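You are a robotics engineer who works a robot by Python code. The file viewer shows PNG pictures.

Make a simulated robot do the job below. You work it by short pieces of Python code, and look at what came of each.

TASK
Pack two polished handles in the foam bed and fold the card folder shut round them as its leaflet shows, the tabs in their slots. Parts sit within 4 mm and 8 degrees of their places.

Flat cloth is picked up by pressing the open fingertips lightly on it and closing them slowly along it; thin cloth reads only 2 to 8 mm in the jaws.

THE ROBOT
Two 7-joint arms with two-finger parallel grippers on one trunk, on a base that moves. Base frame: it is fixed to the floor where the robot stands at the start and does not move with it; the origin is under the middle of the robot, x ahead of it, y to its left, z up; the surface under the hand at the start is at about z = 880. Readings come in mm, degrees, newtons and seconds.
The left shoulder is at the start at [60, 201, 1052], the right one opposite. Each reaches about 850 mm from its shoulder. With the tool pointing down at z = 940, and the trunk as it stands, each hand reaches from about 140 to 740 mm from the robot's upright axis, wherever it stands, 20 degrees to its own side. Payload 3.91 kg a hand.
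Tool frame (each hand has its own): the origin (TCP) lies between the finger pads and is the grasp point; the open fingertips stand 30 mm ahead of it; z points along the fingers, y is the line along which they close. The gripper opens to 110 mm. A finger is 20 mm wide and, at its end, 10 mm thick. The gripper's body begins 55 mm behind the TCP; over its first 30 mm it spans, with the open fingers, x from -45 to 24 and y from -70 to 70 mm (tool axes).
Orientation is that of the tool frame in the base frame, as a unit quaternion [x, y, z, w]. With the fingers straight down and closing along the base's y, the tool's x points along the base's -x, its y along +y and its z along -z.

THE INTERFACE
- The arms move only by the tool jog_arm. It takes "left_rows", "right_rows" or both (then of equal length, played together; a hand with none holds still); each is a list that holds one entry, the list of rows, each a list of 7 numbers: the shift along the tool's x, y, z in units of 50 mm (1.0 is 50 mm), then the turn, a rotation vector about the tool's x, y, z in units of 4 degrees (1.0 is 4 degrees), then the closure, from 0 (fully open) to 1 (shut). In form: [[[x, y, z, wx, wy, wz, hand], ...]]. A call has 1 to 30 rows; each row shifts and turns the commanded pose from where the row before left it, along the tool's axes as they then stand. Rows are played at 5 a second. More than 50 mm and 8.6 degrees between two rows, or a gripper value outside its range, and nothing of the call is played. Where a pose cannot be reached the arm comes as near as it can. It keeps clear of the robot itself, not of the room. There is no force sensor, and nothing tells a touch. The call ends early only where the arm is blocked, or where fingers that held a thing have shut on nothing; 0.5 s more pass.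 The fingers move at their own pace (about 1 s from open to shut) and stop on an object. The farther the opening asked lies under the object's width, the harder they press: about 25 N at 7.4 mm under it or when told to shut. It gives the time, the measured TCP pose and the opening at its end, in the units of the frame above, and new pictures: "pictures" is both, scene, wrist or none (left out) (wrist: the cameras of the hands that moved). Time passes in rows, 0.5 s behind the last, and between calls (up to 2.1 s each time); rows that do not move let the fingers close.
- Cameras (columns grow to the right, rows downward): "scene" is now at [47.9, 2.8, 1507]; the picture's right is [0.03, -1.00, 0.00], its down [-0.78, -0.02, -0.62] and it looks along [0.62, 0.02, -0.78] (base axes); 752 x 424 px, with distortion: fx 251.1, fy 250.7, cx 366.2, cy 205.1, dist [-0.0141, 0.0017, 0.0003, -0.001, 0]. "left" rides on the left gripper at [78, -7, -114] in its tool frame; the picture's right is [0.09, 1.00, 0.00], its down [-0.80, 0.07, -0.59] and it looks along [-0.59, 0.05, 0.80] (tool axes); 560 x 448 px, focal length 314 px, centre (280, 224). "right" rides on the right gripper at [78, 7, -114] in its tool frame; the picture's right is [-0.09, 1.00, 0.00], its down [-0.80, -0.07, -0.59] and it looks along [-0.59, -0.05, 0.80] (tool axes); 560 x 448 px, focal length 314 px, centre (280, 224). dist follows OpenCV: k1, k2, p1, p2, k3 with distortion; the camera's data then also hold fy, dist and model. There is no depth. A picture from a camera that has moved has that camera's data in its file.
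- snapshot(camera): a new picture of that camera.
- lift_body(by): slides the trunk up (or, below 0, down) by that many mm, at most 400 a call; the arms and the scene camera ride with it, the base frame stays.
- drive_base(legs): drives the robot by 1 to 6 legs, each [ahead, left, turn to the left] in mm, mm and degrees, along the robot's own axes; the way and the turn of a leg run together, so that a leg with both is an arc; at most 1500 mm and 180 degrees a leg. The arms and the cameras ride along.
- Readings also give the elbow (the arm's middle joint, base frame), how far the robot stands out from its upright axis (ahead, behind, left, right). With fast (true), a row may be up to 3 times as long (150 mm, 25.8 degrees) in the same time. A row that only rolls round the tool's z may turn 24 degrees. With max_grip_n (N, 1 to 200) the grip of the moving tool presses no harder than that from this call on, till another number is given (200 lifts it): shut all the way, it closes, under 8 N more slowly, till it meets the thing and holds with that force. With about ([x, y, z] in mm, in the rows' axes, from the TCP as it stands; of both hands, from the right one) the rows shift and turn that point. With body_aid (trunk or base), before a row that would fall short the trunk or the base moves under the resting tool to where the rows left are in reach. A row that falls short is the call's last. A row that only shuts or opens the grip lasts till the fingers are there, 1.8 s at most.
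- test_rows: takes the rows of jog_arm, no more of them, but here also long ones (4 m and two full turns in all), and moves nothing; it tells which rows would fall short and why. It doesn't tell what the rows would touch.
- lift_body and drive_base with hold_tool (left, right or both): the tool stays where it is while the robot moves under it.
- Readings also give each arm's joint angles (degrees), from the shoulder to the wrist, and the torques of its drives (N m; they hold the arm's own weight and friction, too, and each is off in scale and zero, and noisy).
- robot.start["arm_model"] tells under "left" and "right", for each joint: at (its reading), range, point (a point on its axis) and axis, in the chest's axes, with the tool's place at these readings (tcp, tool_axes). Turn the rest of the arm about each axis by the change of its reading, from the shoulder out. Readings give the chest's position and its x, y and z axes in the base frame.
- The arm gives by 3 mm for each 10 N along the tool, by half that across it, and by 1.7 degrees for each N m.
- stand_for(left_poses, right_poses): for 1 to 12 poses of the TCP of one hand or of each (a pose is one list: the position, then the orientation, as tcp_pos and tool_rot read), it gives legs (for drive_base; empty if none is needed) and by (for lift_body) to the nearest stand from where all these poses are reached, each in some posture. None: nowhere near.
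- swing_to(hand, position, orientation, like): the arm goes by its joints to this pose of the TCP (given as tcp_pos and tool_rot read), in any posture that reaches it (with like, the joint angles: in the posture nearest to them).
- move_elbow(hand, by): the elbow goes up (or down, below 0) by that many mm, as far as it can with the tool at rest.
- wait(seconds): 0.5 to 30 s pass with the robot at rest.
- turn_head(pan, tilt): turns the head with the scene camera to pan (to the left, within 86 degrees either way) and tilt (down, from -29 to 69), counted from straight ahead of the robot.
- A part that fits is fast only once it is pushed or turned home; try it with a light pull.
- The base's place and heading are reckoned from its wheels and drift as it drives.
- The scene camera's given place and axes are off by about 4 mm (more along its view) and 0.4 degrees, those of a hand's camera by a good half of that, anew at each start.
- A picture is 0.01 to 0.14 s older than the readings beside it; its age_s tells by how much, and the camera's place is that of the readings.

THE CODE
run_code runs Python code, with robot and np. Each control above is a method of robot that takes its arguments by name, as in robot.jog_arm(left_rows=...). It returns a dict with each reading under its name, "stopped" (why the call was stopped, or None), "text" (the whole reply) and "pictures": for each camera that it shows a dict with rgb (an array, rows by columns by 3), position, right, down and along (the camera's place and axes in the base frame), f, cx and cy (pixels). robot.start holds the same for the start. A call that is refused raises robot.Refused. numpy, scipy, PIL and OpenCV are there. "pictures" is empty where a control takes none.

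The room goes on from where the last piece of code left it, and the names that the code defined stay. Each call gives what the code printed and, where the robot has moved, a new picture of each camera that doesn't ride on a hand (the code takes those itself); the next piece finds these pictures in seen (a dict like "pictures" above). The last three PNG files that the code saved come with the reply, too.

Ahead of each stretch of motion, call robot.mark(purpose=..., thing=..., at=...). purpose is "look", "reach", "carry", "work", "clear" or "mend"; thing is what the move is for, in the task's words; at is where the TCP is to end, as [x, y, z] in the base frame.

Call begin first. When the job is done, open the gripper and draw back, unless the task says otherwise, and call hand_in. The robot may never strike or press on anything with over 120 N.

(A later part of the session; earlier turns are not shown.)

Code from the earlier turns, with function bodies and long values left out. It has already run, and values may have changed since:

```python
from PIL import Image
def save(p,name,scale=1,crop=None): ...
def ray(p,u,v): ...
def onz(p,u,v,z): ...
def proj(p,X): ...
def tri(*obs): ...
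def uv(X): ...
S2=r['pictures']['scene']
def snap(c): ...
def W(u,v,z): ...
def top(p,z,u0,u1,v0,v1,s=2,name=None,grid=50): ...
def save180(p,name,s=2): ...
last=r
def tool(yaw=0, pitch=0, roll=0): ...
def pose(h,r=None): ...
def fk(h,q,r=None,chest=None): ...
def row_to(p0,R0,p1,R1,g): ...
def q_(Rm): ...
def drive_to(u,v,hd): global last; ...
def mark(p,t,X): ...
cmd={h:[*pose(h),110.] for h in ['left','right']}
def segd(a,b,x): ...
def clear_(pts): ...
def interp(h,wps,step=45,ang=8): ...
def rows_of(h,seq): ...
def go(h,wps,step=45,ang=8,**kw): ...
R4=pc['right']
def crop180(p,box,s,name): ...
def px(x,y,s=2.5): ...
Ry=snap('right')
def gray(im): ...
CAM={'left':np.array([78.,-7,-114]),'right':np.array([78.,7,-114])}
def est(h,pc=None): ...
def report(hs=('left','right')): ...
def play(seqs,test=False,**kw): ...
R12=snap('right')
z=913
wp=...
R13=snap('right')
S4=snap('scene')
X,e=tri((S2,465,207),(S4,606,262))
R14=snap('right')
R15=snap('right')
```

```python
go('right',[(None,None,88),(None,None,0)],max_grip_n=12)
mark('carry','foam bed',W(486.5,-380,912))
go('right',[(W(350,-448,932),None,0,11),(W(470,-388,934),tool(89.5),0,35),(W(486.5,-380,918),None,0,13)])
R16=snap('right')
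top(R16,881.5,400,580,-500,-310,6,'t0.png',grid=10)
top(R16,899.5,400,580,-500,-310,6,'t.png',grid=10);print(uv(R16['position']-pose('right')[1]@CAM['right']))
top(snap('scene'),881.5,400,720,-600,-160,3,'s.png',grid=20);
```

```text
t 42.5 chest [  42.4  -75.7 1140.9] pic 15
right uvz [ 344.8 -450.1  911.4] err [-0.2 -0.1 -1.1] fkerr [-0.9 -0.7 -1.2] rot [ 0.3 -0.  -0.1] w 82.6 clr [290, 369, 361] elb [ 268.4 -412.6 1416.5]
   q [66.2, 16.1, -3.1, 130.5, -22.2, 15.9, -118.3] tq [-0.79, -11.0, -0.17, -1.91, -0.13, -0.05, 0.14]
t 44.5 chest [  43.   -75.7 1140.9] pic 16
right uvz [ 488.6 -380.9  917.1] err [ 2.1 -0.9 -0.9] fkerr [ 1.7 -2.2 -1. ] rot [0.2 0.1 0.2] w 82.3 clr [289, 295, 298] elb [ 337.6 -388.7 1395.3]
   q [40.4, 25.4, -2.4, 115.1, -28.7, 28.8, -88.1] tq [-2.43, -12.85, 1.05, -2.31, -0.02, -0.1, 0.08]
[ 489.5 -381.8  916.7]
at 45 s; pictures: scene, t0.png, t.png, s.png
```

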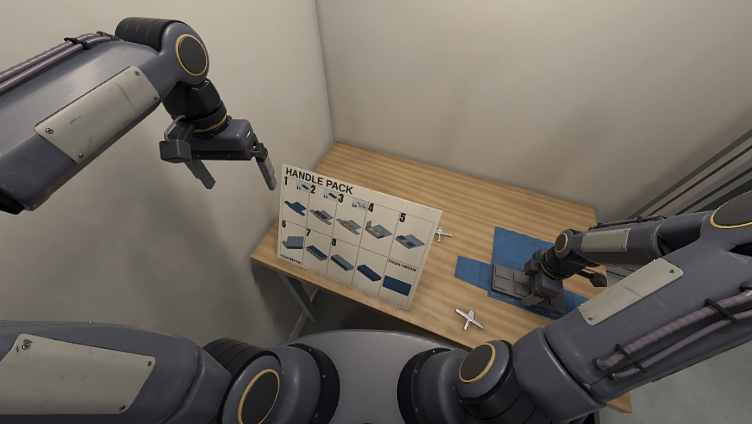

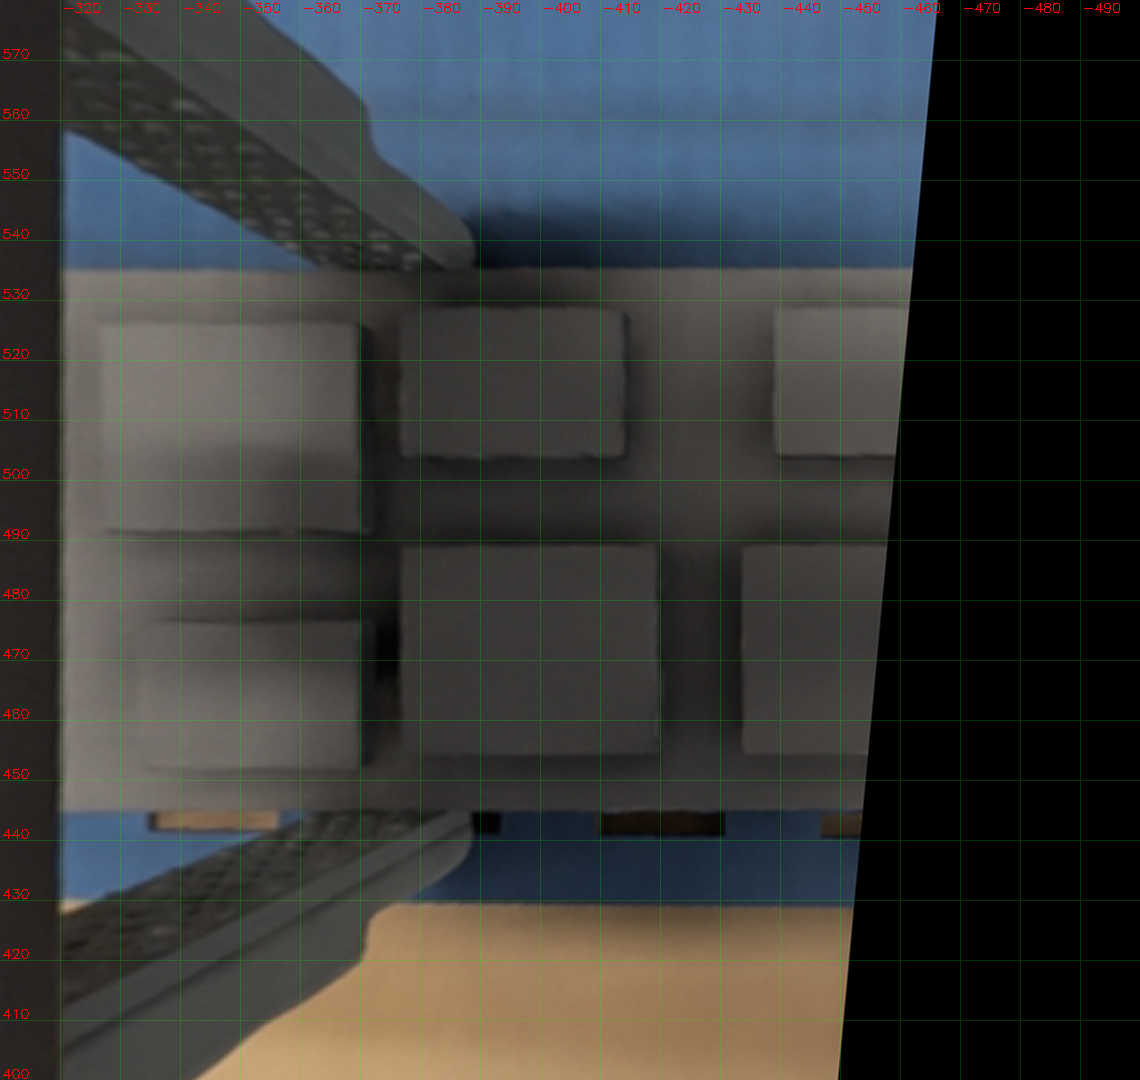

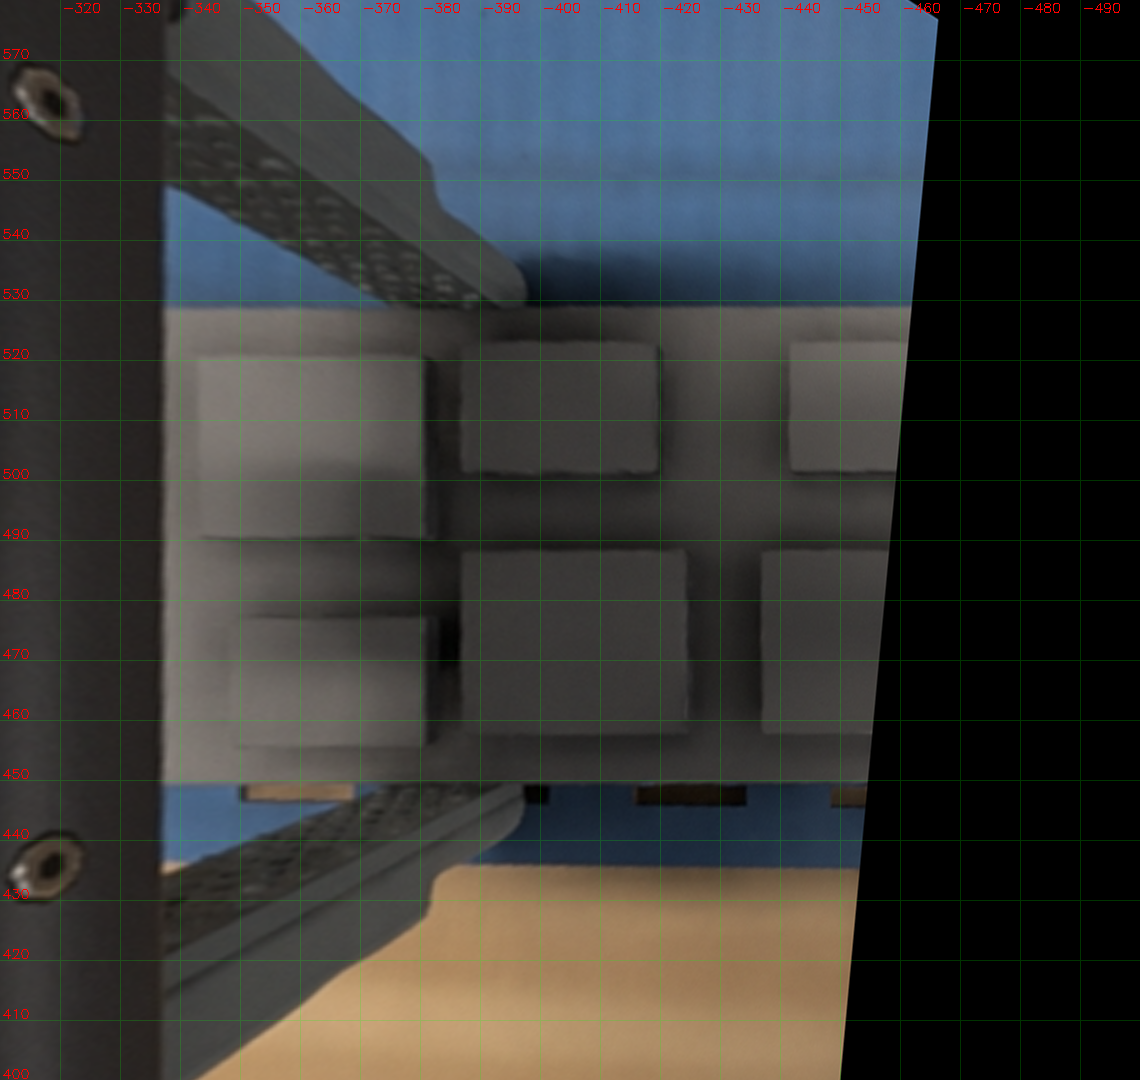

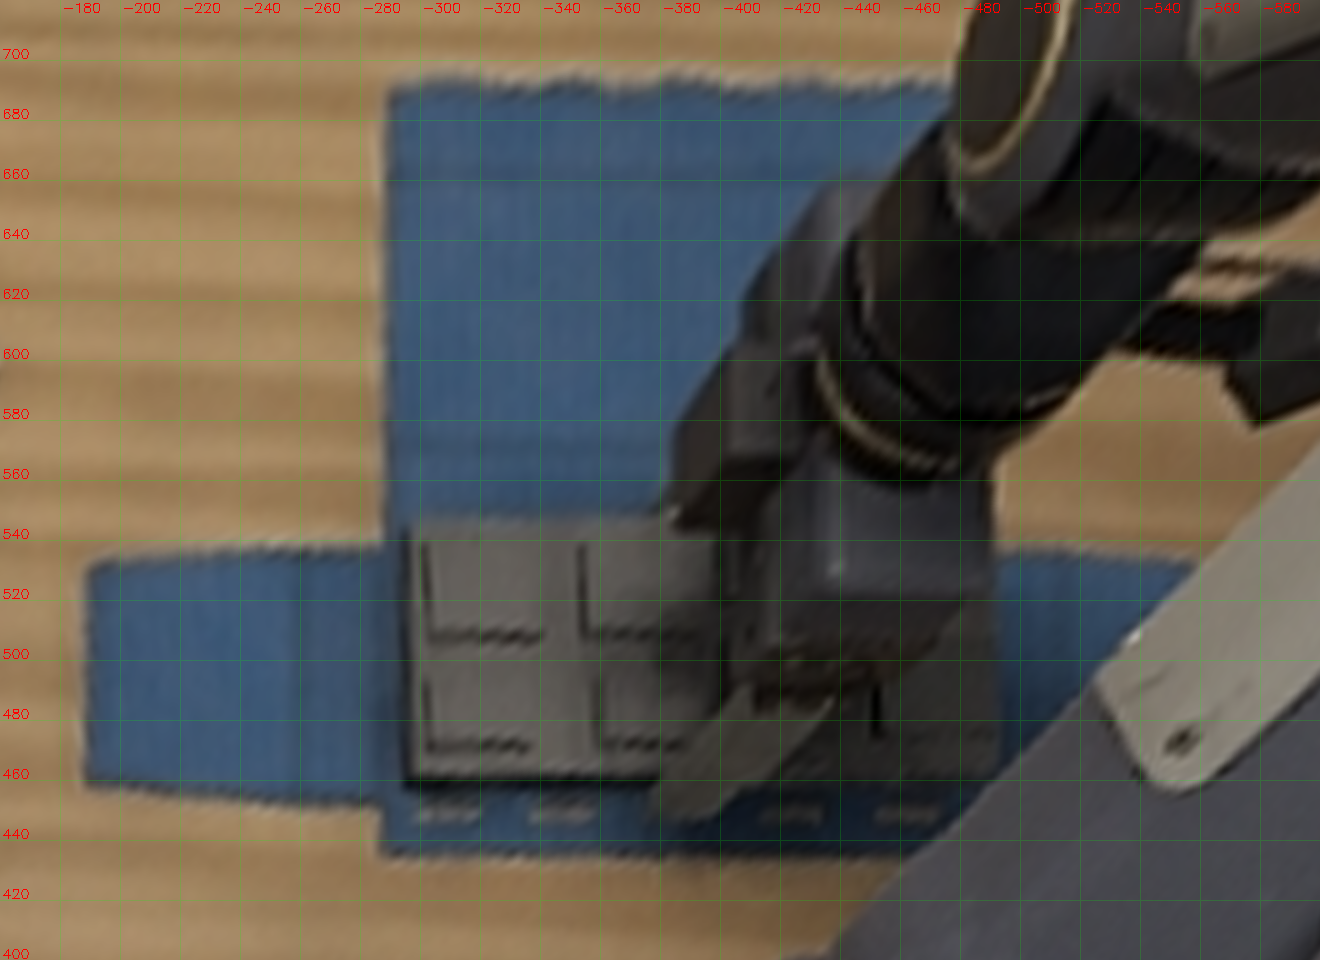

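```python
go('right',[(W(484.6,-379,913.3),tool(89.0),0,-2)])
R17=snap('right')
a=top(R17,881.5,420,550,-470,-320,6,grid=10);b=top(R17,895.5,420,550,-470,-320,6,grid=10)
Image.fromarray(np.hstack([a,b])).save('t.png')
```

```text
t 45.4 chest [  42.8  -75.7 1141. ] pic 17
right uvz [ 485.5 -379.4  913.1] err [ 0.9 -0.4 -0.2] fkerr [ 0.3 -2.1  0.4] rot [ 0.2 -0.   0.2] w 82.3 clr [290, 293, 297] elb [ 339.  -388.2 1394.6]
   q [40.1, 25.7, -3.0, 115.8, -29.1, 27.7, -87.2] tq [-2.83, -12.3, 1.07, -2.19, 0.0, 0.12, 0.13]
at 45 s; pictures: scene, t.png
```

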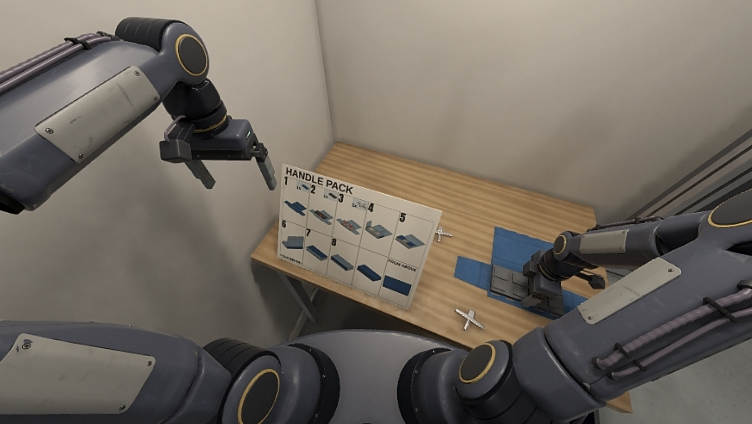

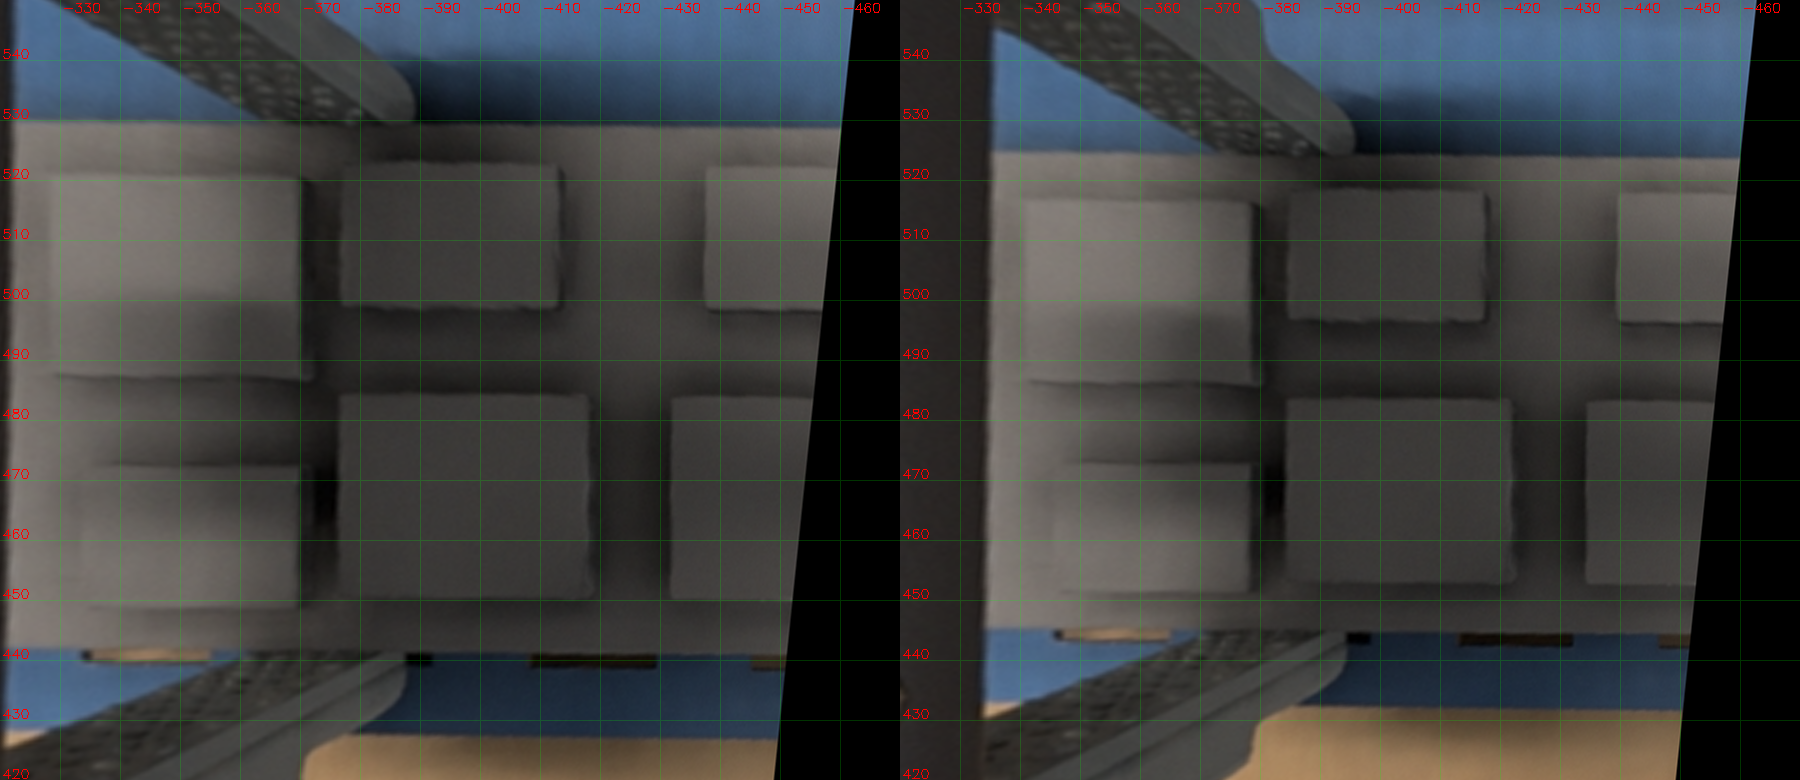

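```python
mark('clear','foam bed',W(485,-379,945))
go('right',[(None,None,96),(W(484.6,-379,945),None,96,16)])
R18=snap('right')
a=top(R18,881.5,410,560,-470,-290,5,grid=10);b=top(R18,895.5,410,560,-470,-290,5,grid=10)
Image.fromarray(np.hstack([a,b])).save('t.png')
wp=[(W(346,-243,945),tool(76),85,40)]
go('right',wp+[(W(346,-243,915),tool(76),85)],test=True)
```

```text
t 46.9 chest [  42.8  -75.7 1140.9] pic 18
right uvz [ 485.2 -378.1  944.5] err [ 0.6  0.9 -0.5] fkerr [-1.2 -0.7 -0.6] rot [ 0.3  0.1 -0.3] w 96.4 clr [290, 292, 293] elb [ 315.1 -383.  1411.9]
   q [39.8, 20.6, -1.5, 116.2, -27.1, 32.8, -88.2] tq [-2.23, -12.78, 1.36, -2.81, 0.06, 0.06, 0.05]
6 right hand would fall short: row 5, 6 (row 5: the arm would meet the robot's body; short by 13.0 mm and 1.0 degrees; the last pose is in reach with the trunk moved by -100.0 mm; with body_aid the robot looks for a place from which the rows are in reach)
at 47 s; pictures: scene, t.png
```

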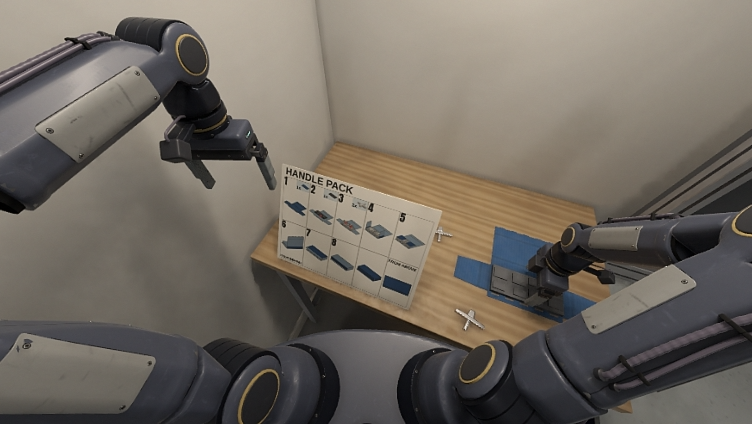

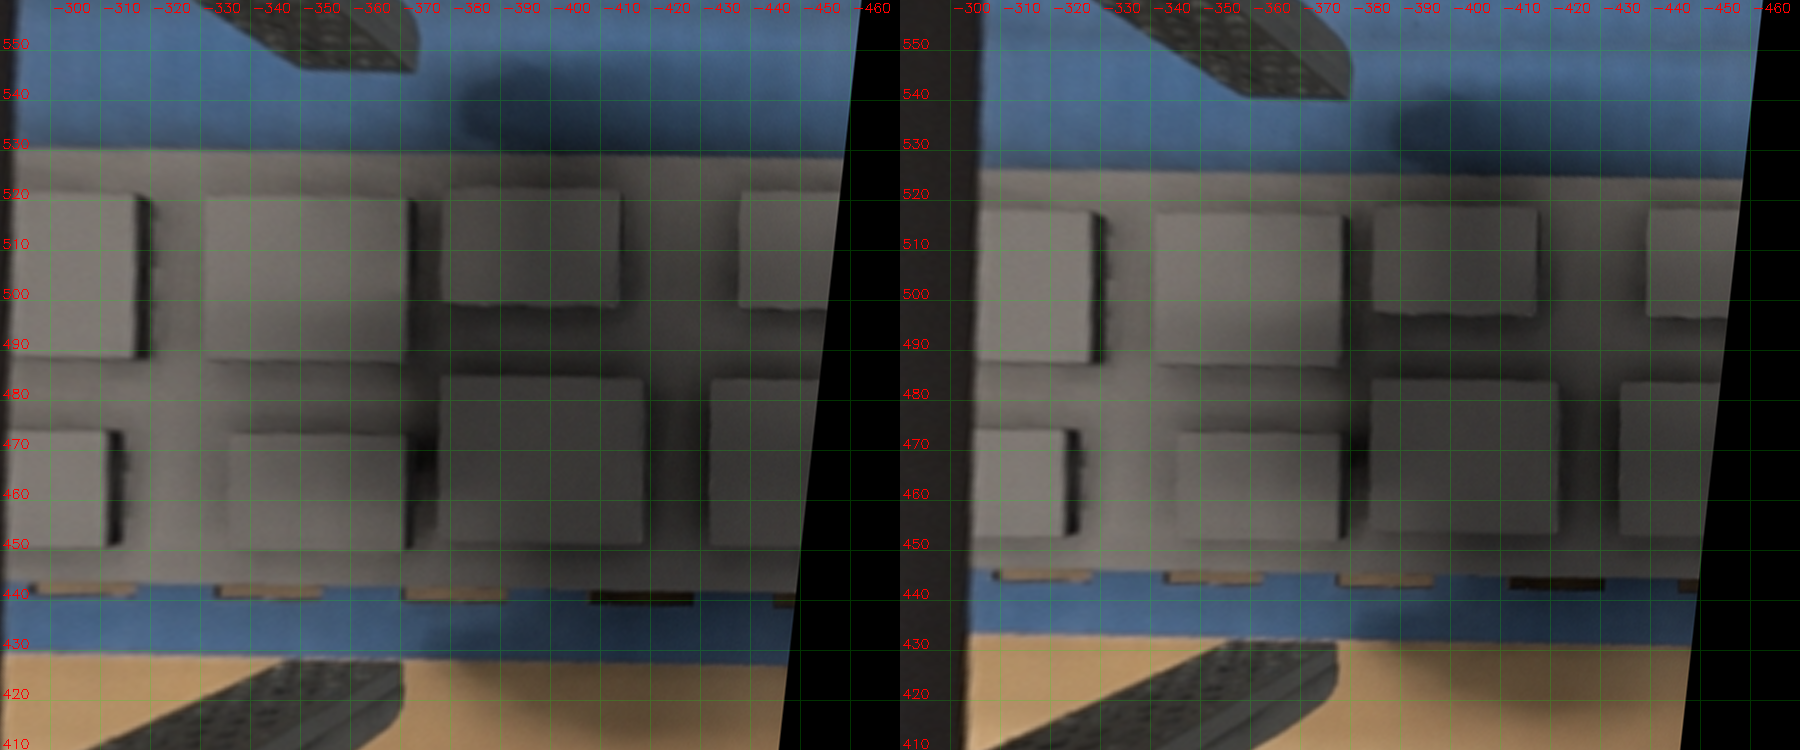

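```python
mark('reach','polished handle',W(578.5,-116,916))
go('right',[(W(560,-160,948),tool(94),82,45),(W(578.5,-116,936),tool(95),80,25)])
R19=snap('right');save180(R19,'r.png',2.5)
top(R19,892,520,640,-180,-50,8,'t.png',grid=10);print(uv(R19['position']-pose('right')[1]@CAM['right']))
```

```text
t 49.0 chest [  42.2  -75.  1141.2] pic 19
right uvz [ 582.6 -117.7  935.1] err [ 4.1 -1.7 -0.9] fkerr [ 2.7 -2.5 -0.2] rot [-0.2  0.2 -0.3] w 79.1 clr [238, 119, 139] elb [ 418.6 -259.7 1366.3]
   q [4.3, 43.3, 1.9, 96.5, -31.9, 43.8, -53.6] tq [-4.66, -15.74, 1.98, -3.44, -0.04, -0.1, 0.03]
[ 583.  -117.9  934.8]
at 49 s; pictures: scene, r.png, t.png
```

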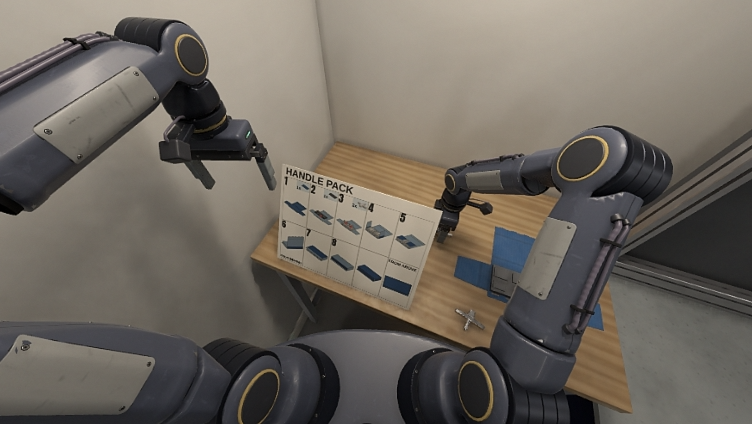

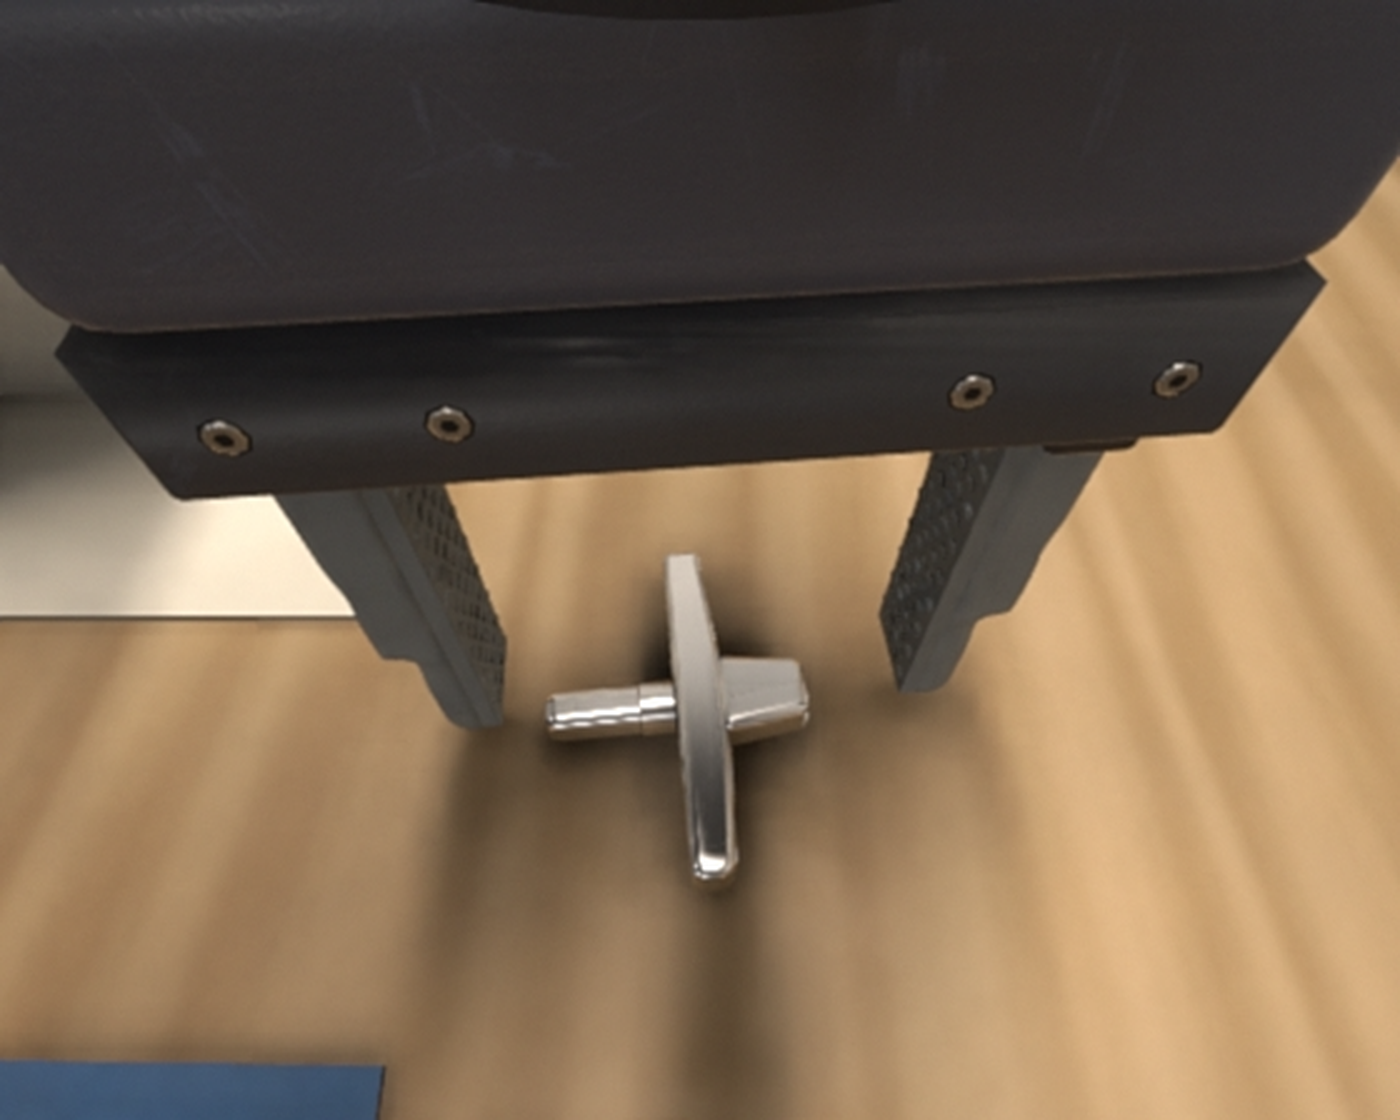

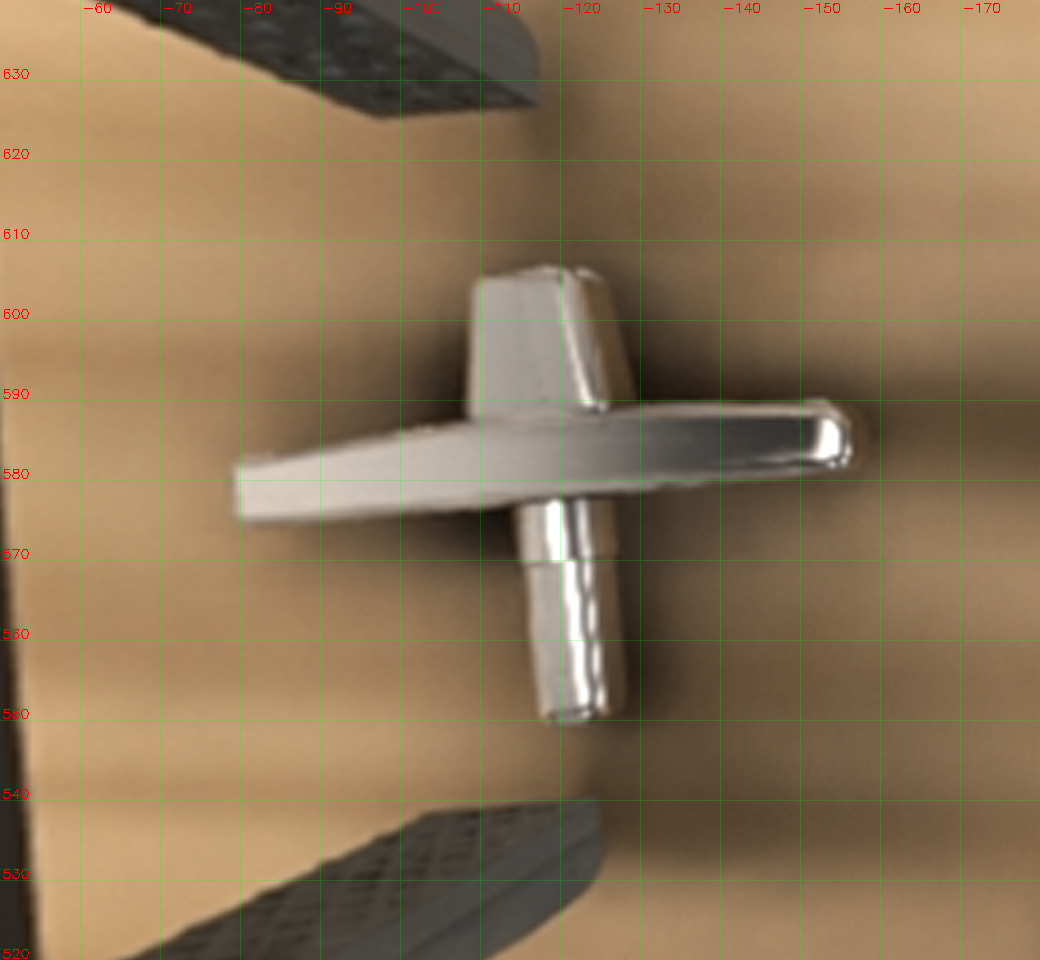

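```python
def pc_(x,y,box,s): return (560-(box[0]+x/s)-0.5,448-(box[1]+y/s)-0.5)
bx=(100,180)
for n,a,b in [('bar far tip',(528,624),(681,555)),('step',(398,877),(640,709)),('stem end',(264,880),(546,717)),('thick far corner',(645,822),(797,660)),('thick root',(537,809),(719,657)),('bar near',(437,1138),(712,866))]:
    X,e=tri((R4,*pc_(*a,bx,6)),(R19,*px(*b)));print(n,uv(X),e)
crop180(R19,(205,210,340,365),8,'r.png');crop180(Ry,(0,235,60,340),10,'r0.png')
```

```text
bar far tip [578.2 -75.8 887.3] [0.2, 0.2]
step [ 569.3 -118.2  886.8] [0.4, 0.4]
stem end [ 548.2 -119.4  884.7] [0.0, 0.0]
thick far corner [ 605.2 -107.5  889.5] [0.3, 0.3]
thick root [ 587.5 -105.9  887.6] [0.1, 0.1]
bar near [ 585.2 -152.8  886.5] [0.2, 0.2]
at 49 s; pictures: r.png, r0.png
```

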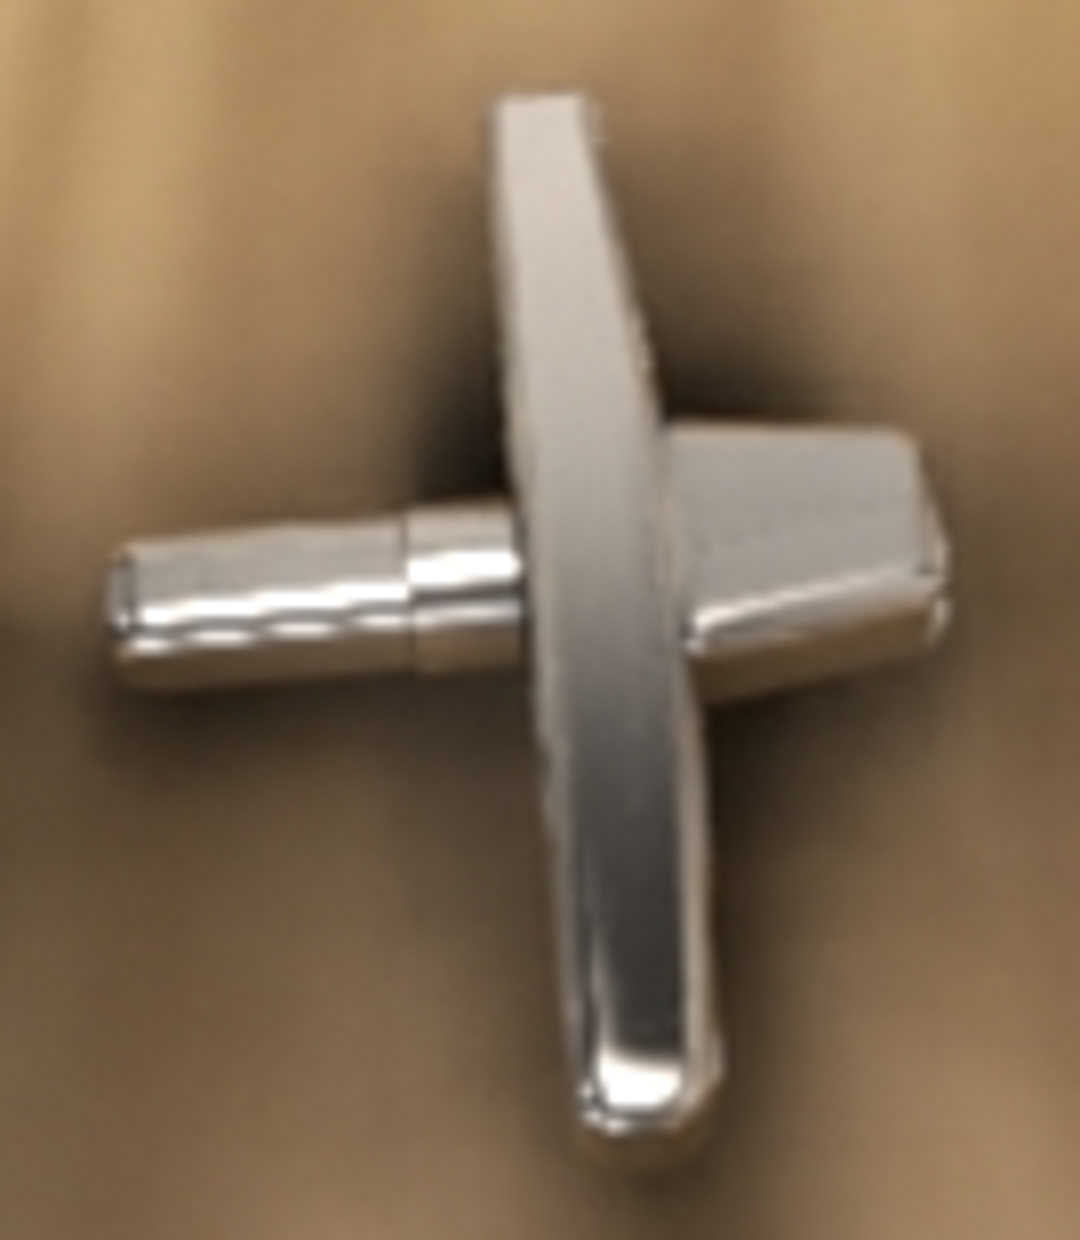

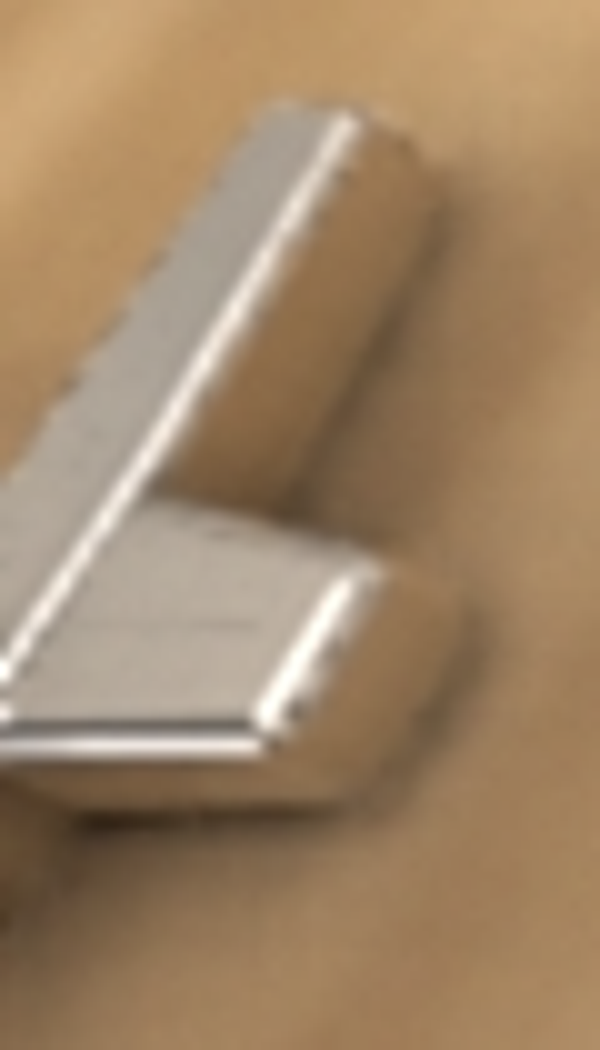

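```python
cmd['right'][0]=cmd['right'][0]+W(3,-1.2,-0.7)
go('right',[(W(578,-116.5,913.3),tool(95.3),68,8),(None,None,0)],max_grip_n=15)
R20=snap('right')
top(R20,889,520,640,-180,-50,8,'t.png',grid=10);print(uv(R20['position']-pose('right')[1]@CAM['right']))
```

```text
t 50.9 chest [  42.5  -74.8 1141.2] pic 20
right uvz [ 574.9 -115.1  914.2] err [-3.1  1.4  0.9] fkerr [-4.2 -0.2  2. ] rot [-0.  -0.2 -0.2] w 59.7 clr [230, 110, 136] elb [ 425.8 -253.7 1358.6]
   q [4.1, 45.3, 0.9, 98.1, -33.2, 40.1, -52.3] tq [-5.03, -15.52, 2.17, -3.76, 0.05, 0.08, 0.04]
[ 575.3 -115.5  914.6]
at 51 s; pictures: scene, t.png
```

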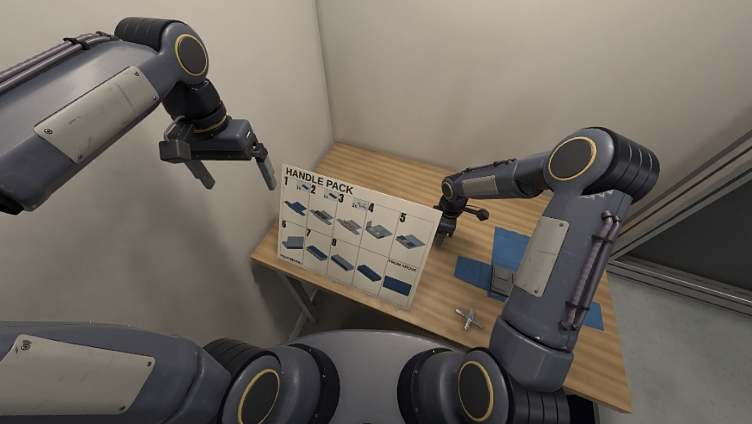

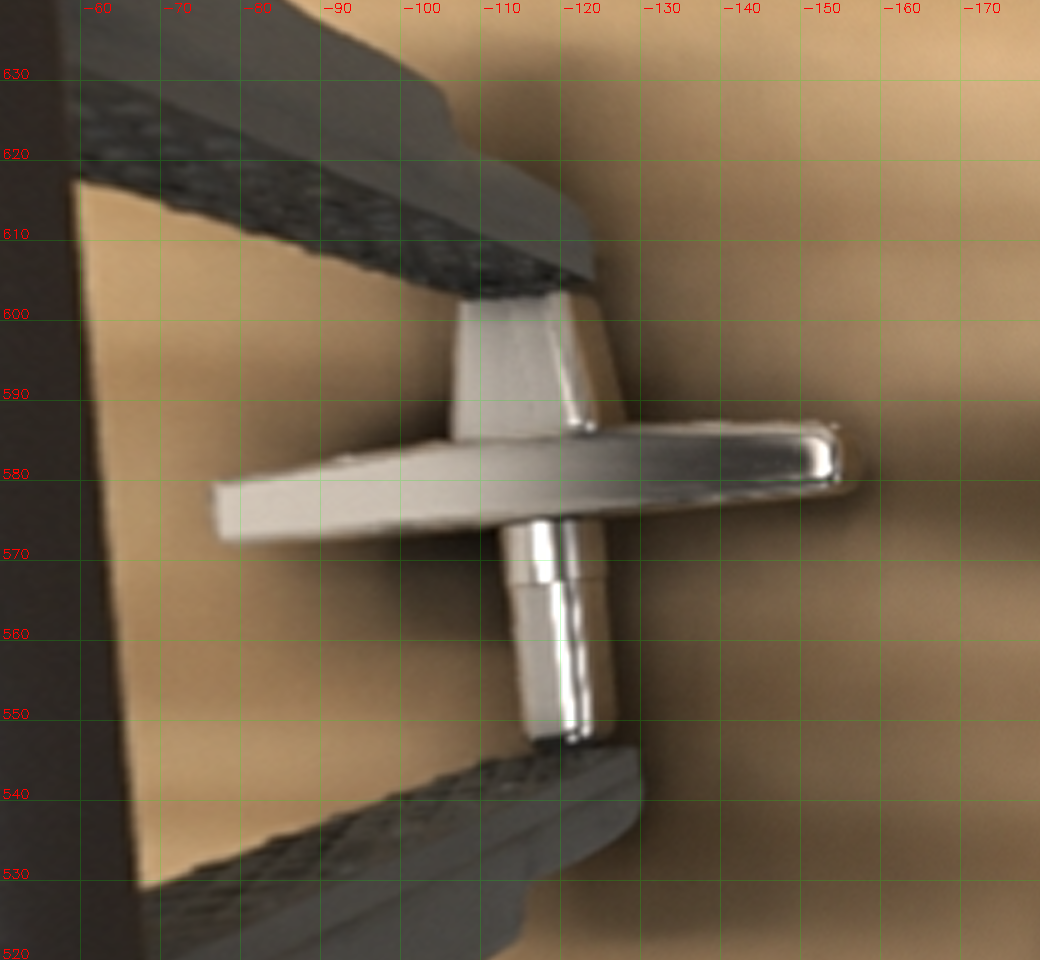

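```python
cmd['right'][0]=cmd['right'][0]+W(-3,1.2,0.5)
R20=snap('right')
mark('carry','polished handle',W(485,-427,925))
go('right',[(W(574,-118,935),None,0,10)])
print(last['right_width'])
if 54<last['right_width']<61:
    go('right',[(W(560,-165,950),None,0,28),(W(492,-402,948),tool(89.2),0,42),(W(486,-423,938),None,0,24),(W(485,-426,933),None,0,6)])
```

```text
t 51.9 chest [  42.5  -74.9 1141.2] pic 21
right uvz [ 574.1 -118.9  935.7] err [ 0.1 -0.9  0.7] fkerr [-1.4 -1.7  1.2] rot [-0.  -0.2 -0.2] w 59.6 clr [241, 113, 130] elb [ 414.9 -261.  1370.6]
   q [4.0, 42.3, 1.7, 98.7, -32.4, 42.6, -53.1] tq [-4.82, -15.36, 2.19, -3.6, 0.02, -0.03, 0.06]
59.6
t 55.3 chest [  41.7  -75.3 1141.2] pic 22
right uvz [ 482.6 -424.3  931.9] err [-2.4  1.7 -1.1] fkerr [-4.3  0.8 -0.8] rot [ 0.1  0.1 -0. ] w 59.6 clr [290, 332, 338] elb [ 316.1 -400.2 1401.2]
   q [47.7, 22.6, -0.8, 112.3, -24.4, 32.2, -98.3] tq [-2.34, -13.42, 1.23, -3.14, 0.07, 0.05, 0.03]
at 55 s; pictures: scene
```

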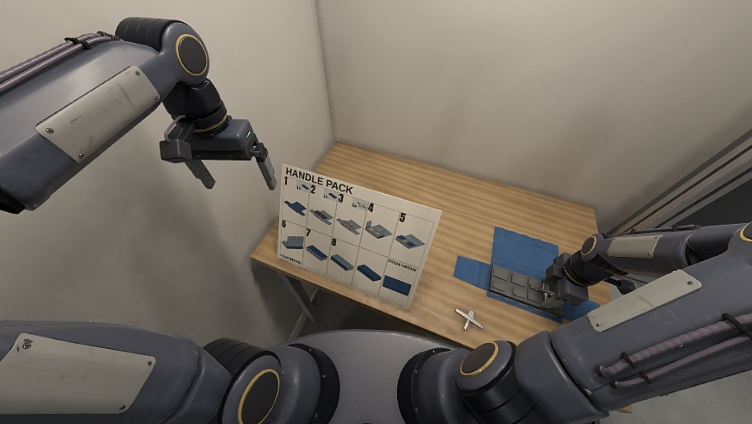

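```python
def camtcp(h,p):
    Rc=np.stack([p['right'],p['down'],p['along']],1)
    M={'right':np.array([[-0.0872,-0.8017,-0.5913],[0.9962,-0.0701,-0.0517],[0,-0.5936,0.8048]]),'left':np.array([[0.0872,-0.8017,-0.5913],[0.9962,0.0701,0.0517],[0,-0.5936,0.8048]])}[h]
    R=Rc@M.T
    return p['position']-R@CAM[h],R
R21=snap('right');t=uv(camtcp('right',R21)[0]);print(t)
a=top(R21,t[2]-24,440,530,-485,-370,8,grid=10);b=top(R21,894,440,530,-485,-370,8,grid=10)
Image.fromarray(np.vstack([a,b])).save('t.png')
```

```text
[ 483.2 -424.2  931.7]
at 55 s; pictures: t.png
```

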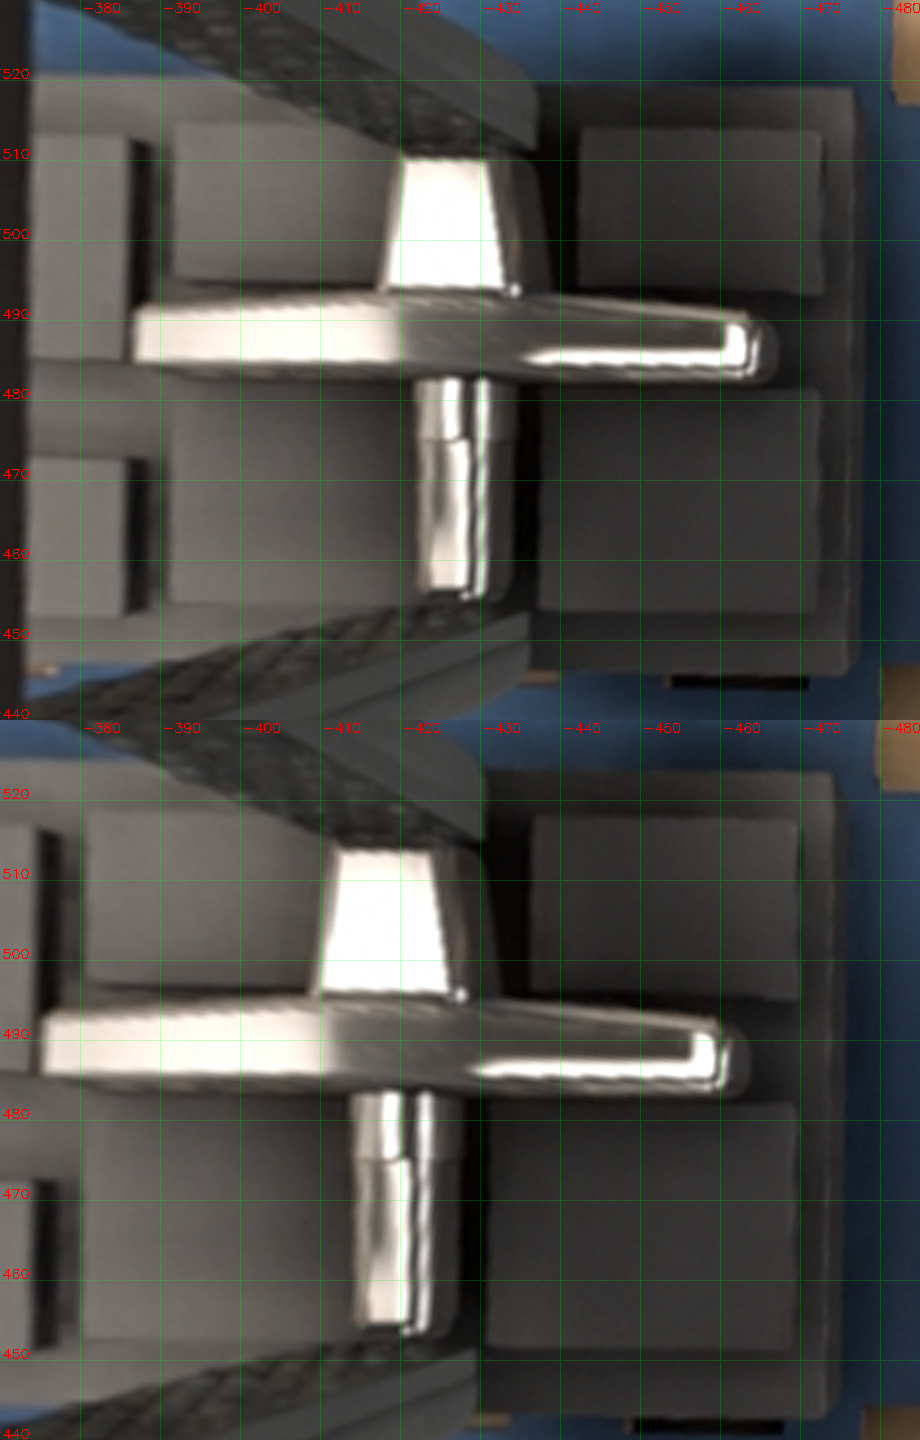

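```python
go('right',[(W(485.5,-425.3,925),None,0,4)])
R22=snap('right')
mark('clear','polished handle',W(485,-425,960))
go('right',[(None,None,72),(W(485.5,-425.3,955),None,72,15)])
R23=snap('right')
a=top(R22,894,440,530,-485,-370,8,grid=10);b=top(R23,894,440,530,-485,-370,8,grid=10)
Image.fromarray(np.vstack([a,b])).save('t.png')
```

```text
t 56.3 chest [  41.4  -75.1 1141.4] pic 23
right uvz [ 483.6 -425.6  928.6] err [-1.9 -0.3  3.6] fkerr [-3.2 -0.5  3.9] rot [ 0.  0. -0.] w 59.6 clr [291, 332, 339] elb [ 319.4 -401.  1398.9]
   q [47.6, 23.4, -1.0, 111.9, -24.6, 31.8, -98.0] tq [-2.56, -9.96, 0.5, -1.12, 0.0, -0.26, 0.11]
t 57.8 chest [  42.3  -75.4 1142.1] pic 24
right uvz [ 485.3 -426.3  955.1] err [-0.2 -1.   0.1] fkerr [-1.8 -0.8  2. ] rot [ 0.  0. -0.] w 71.6 clr [290, 334, 339] elb [ 301.9 -394.6 1413.4]
   q [47.5, 19.3, 0.2, 111.6, -23.1, 36.4, -99.3] tq [-2.1, -12.78, 1.19, -3.66, 0.05, -0.02, 0.05]
at 58 s; pictures: scene, t.png
```

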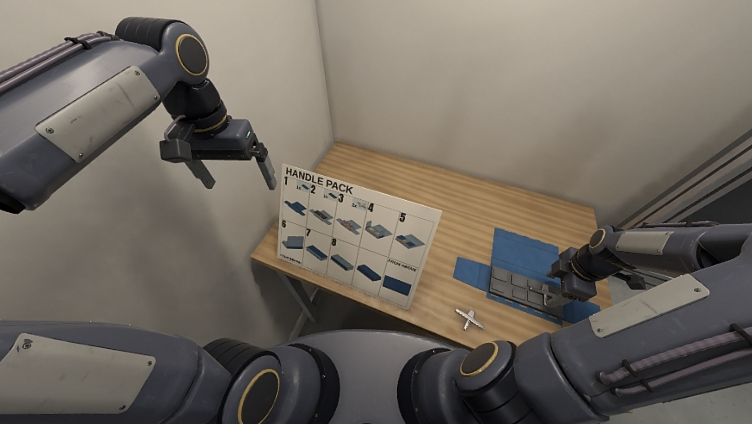

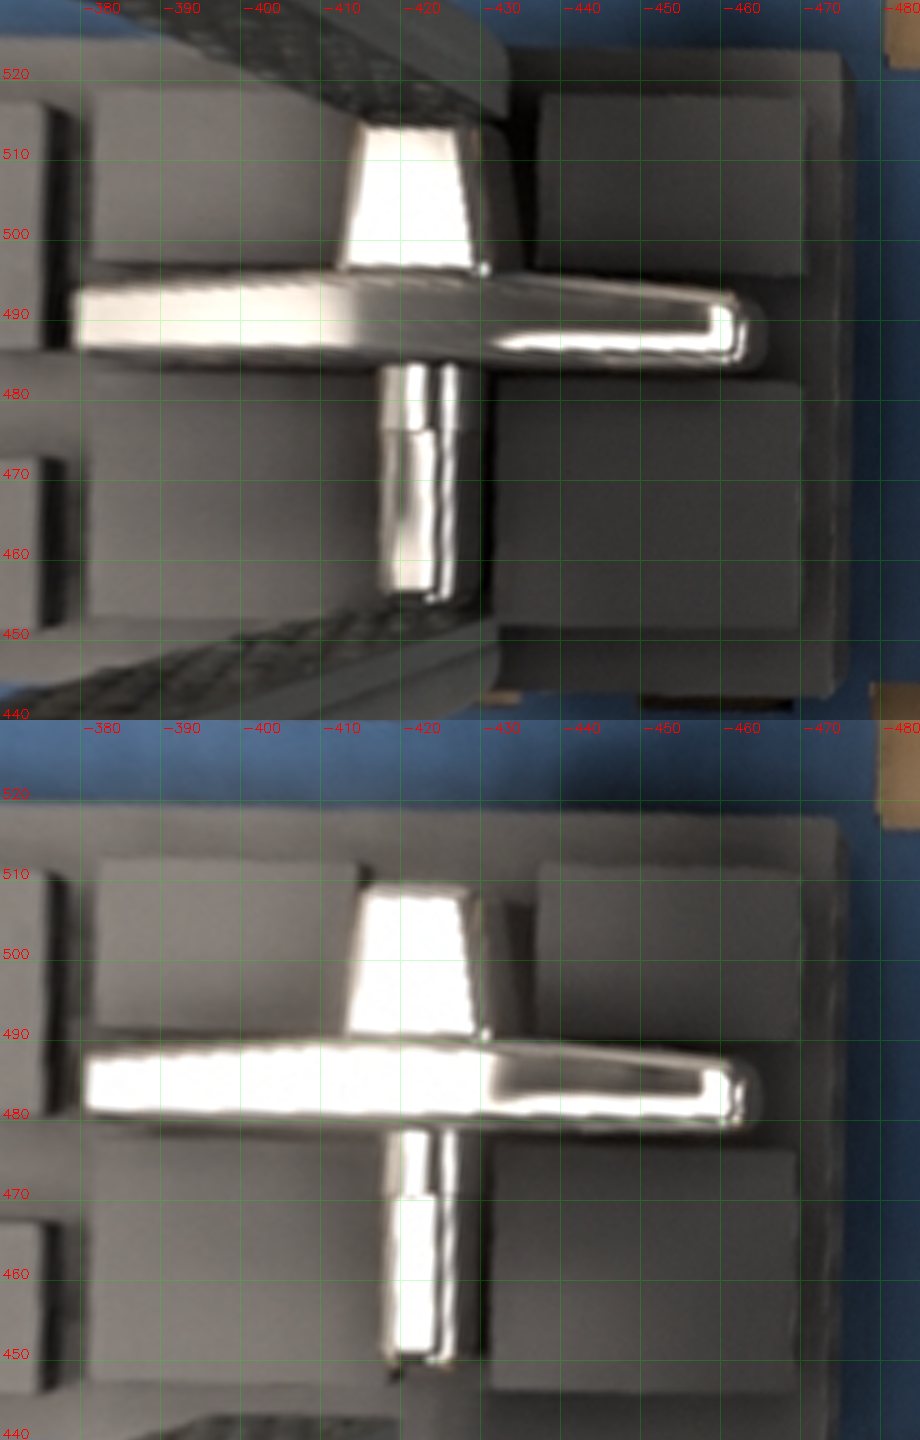

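```python
R23=snap('right')
a=top(R23,881.5,410,560,-510,-350,6,grid=10);b=top(R23,895.5,410,560,-510,-350,6,grid=10)
Image.fromarray(np.hstack([a,b])).save('t.png')
crop180(R23,(170,180,400,448),5,'r.png')
save(snap('scene'),'s.png',8,(470,245,610,335))
```

```text
at 58 s; pictures: t.png, r.png, s.png
```

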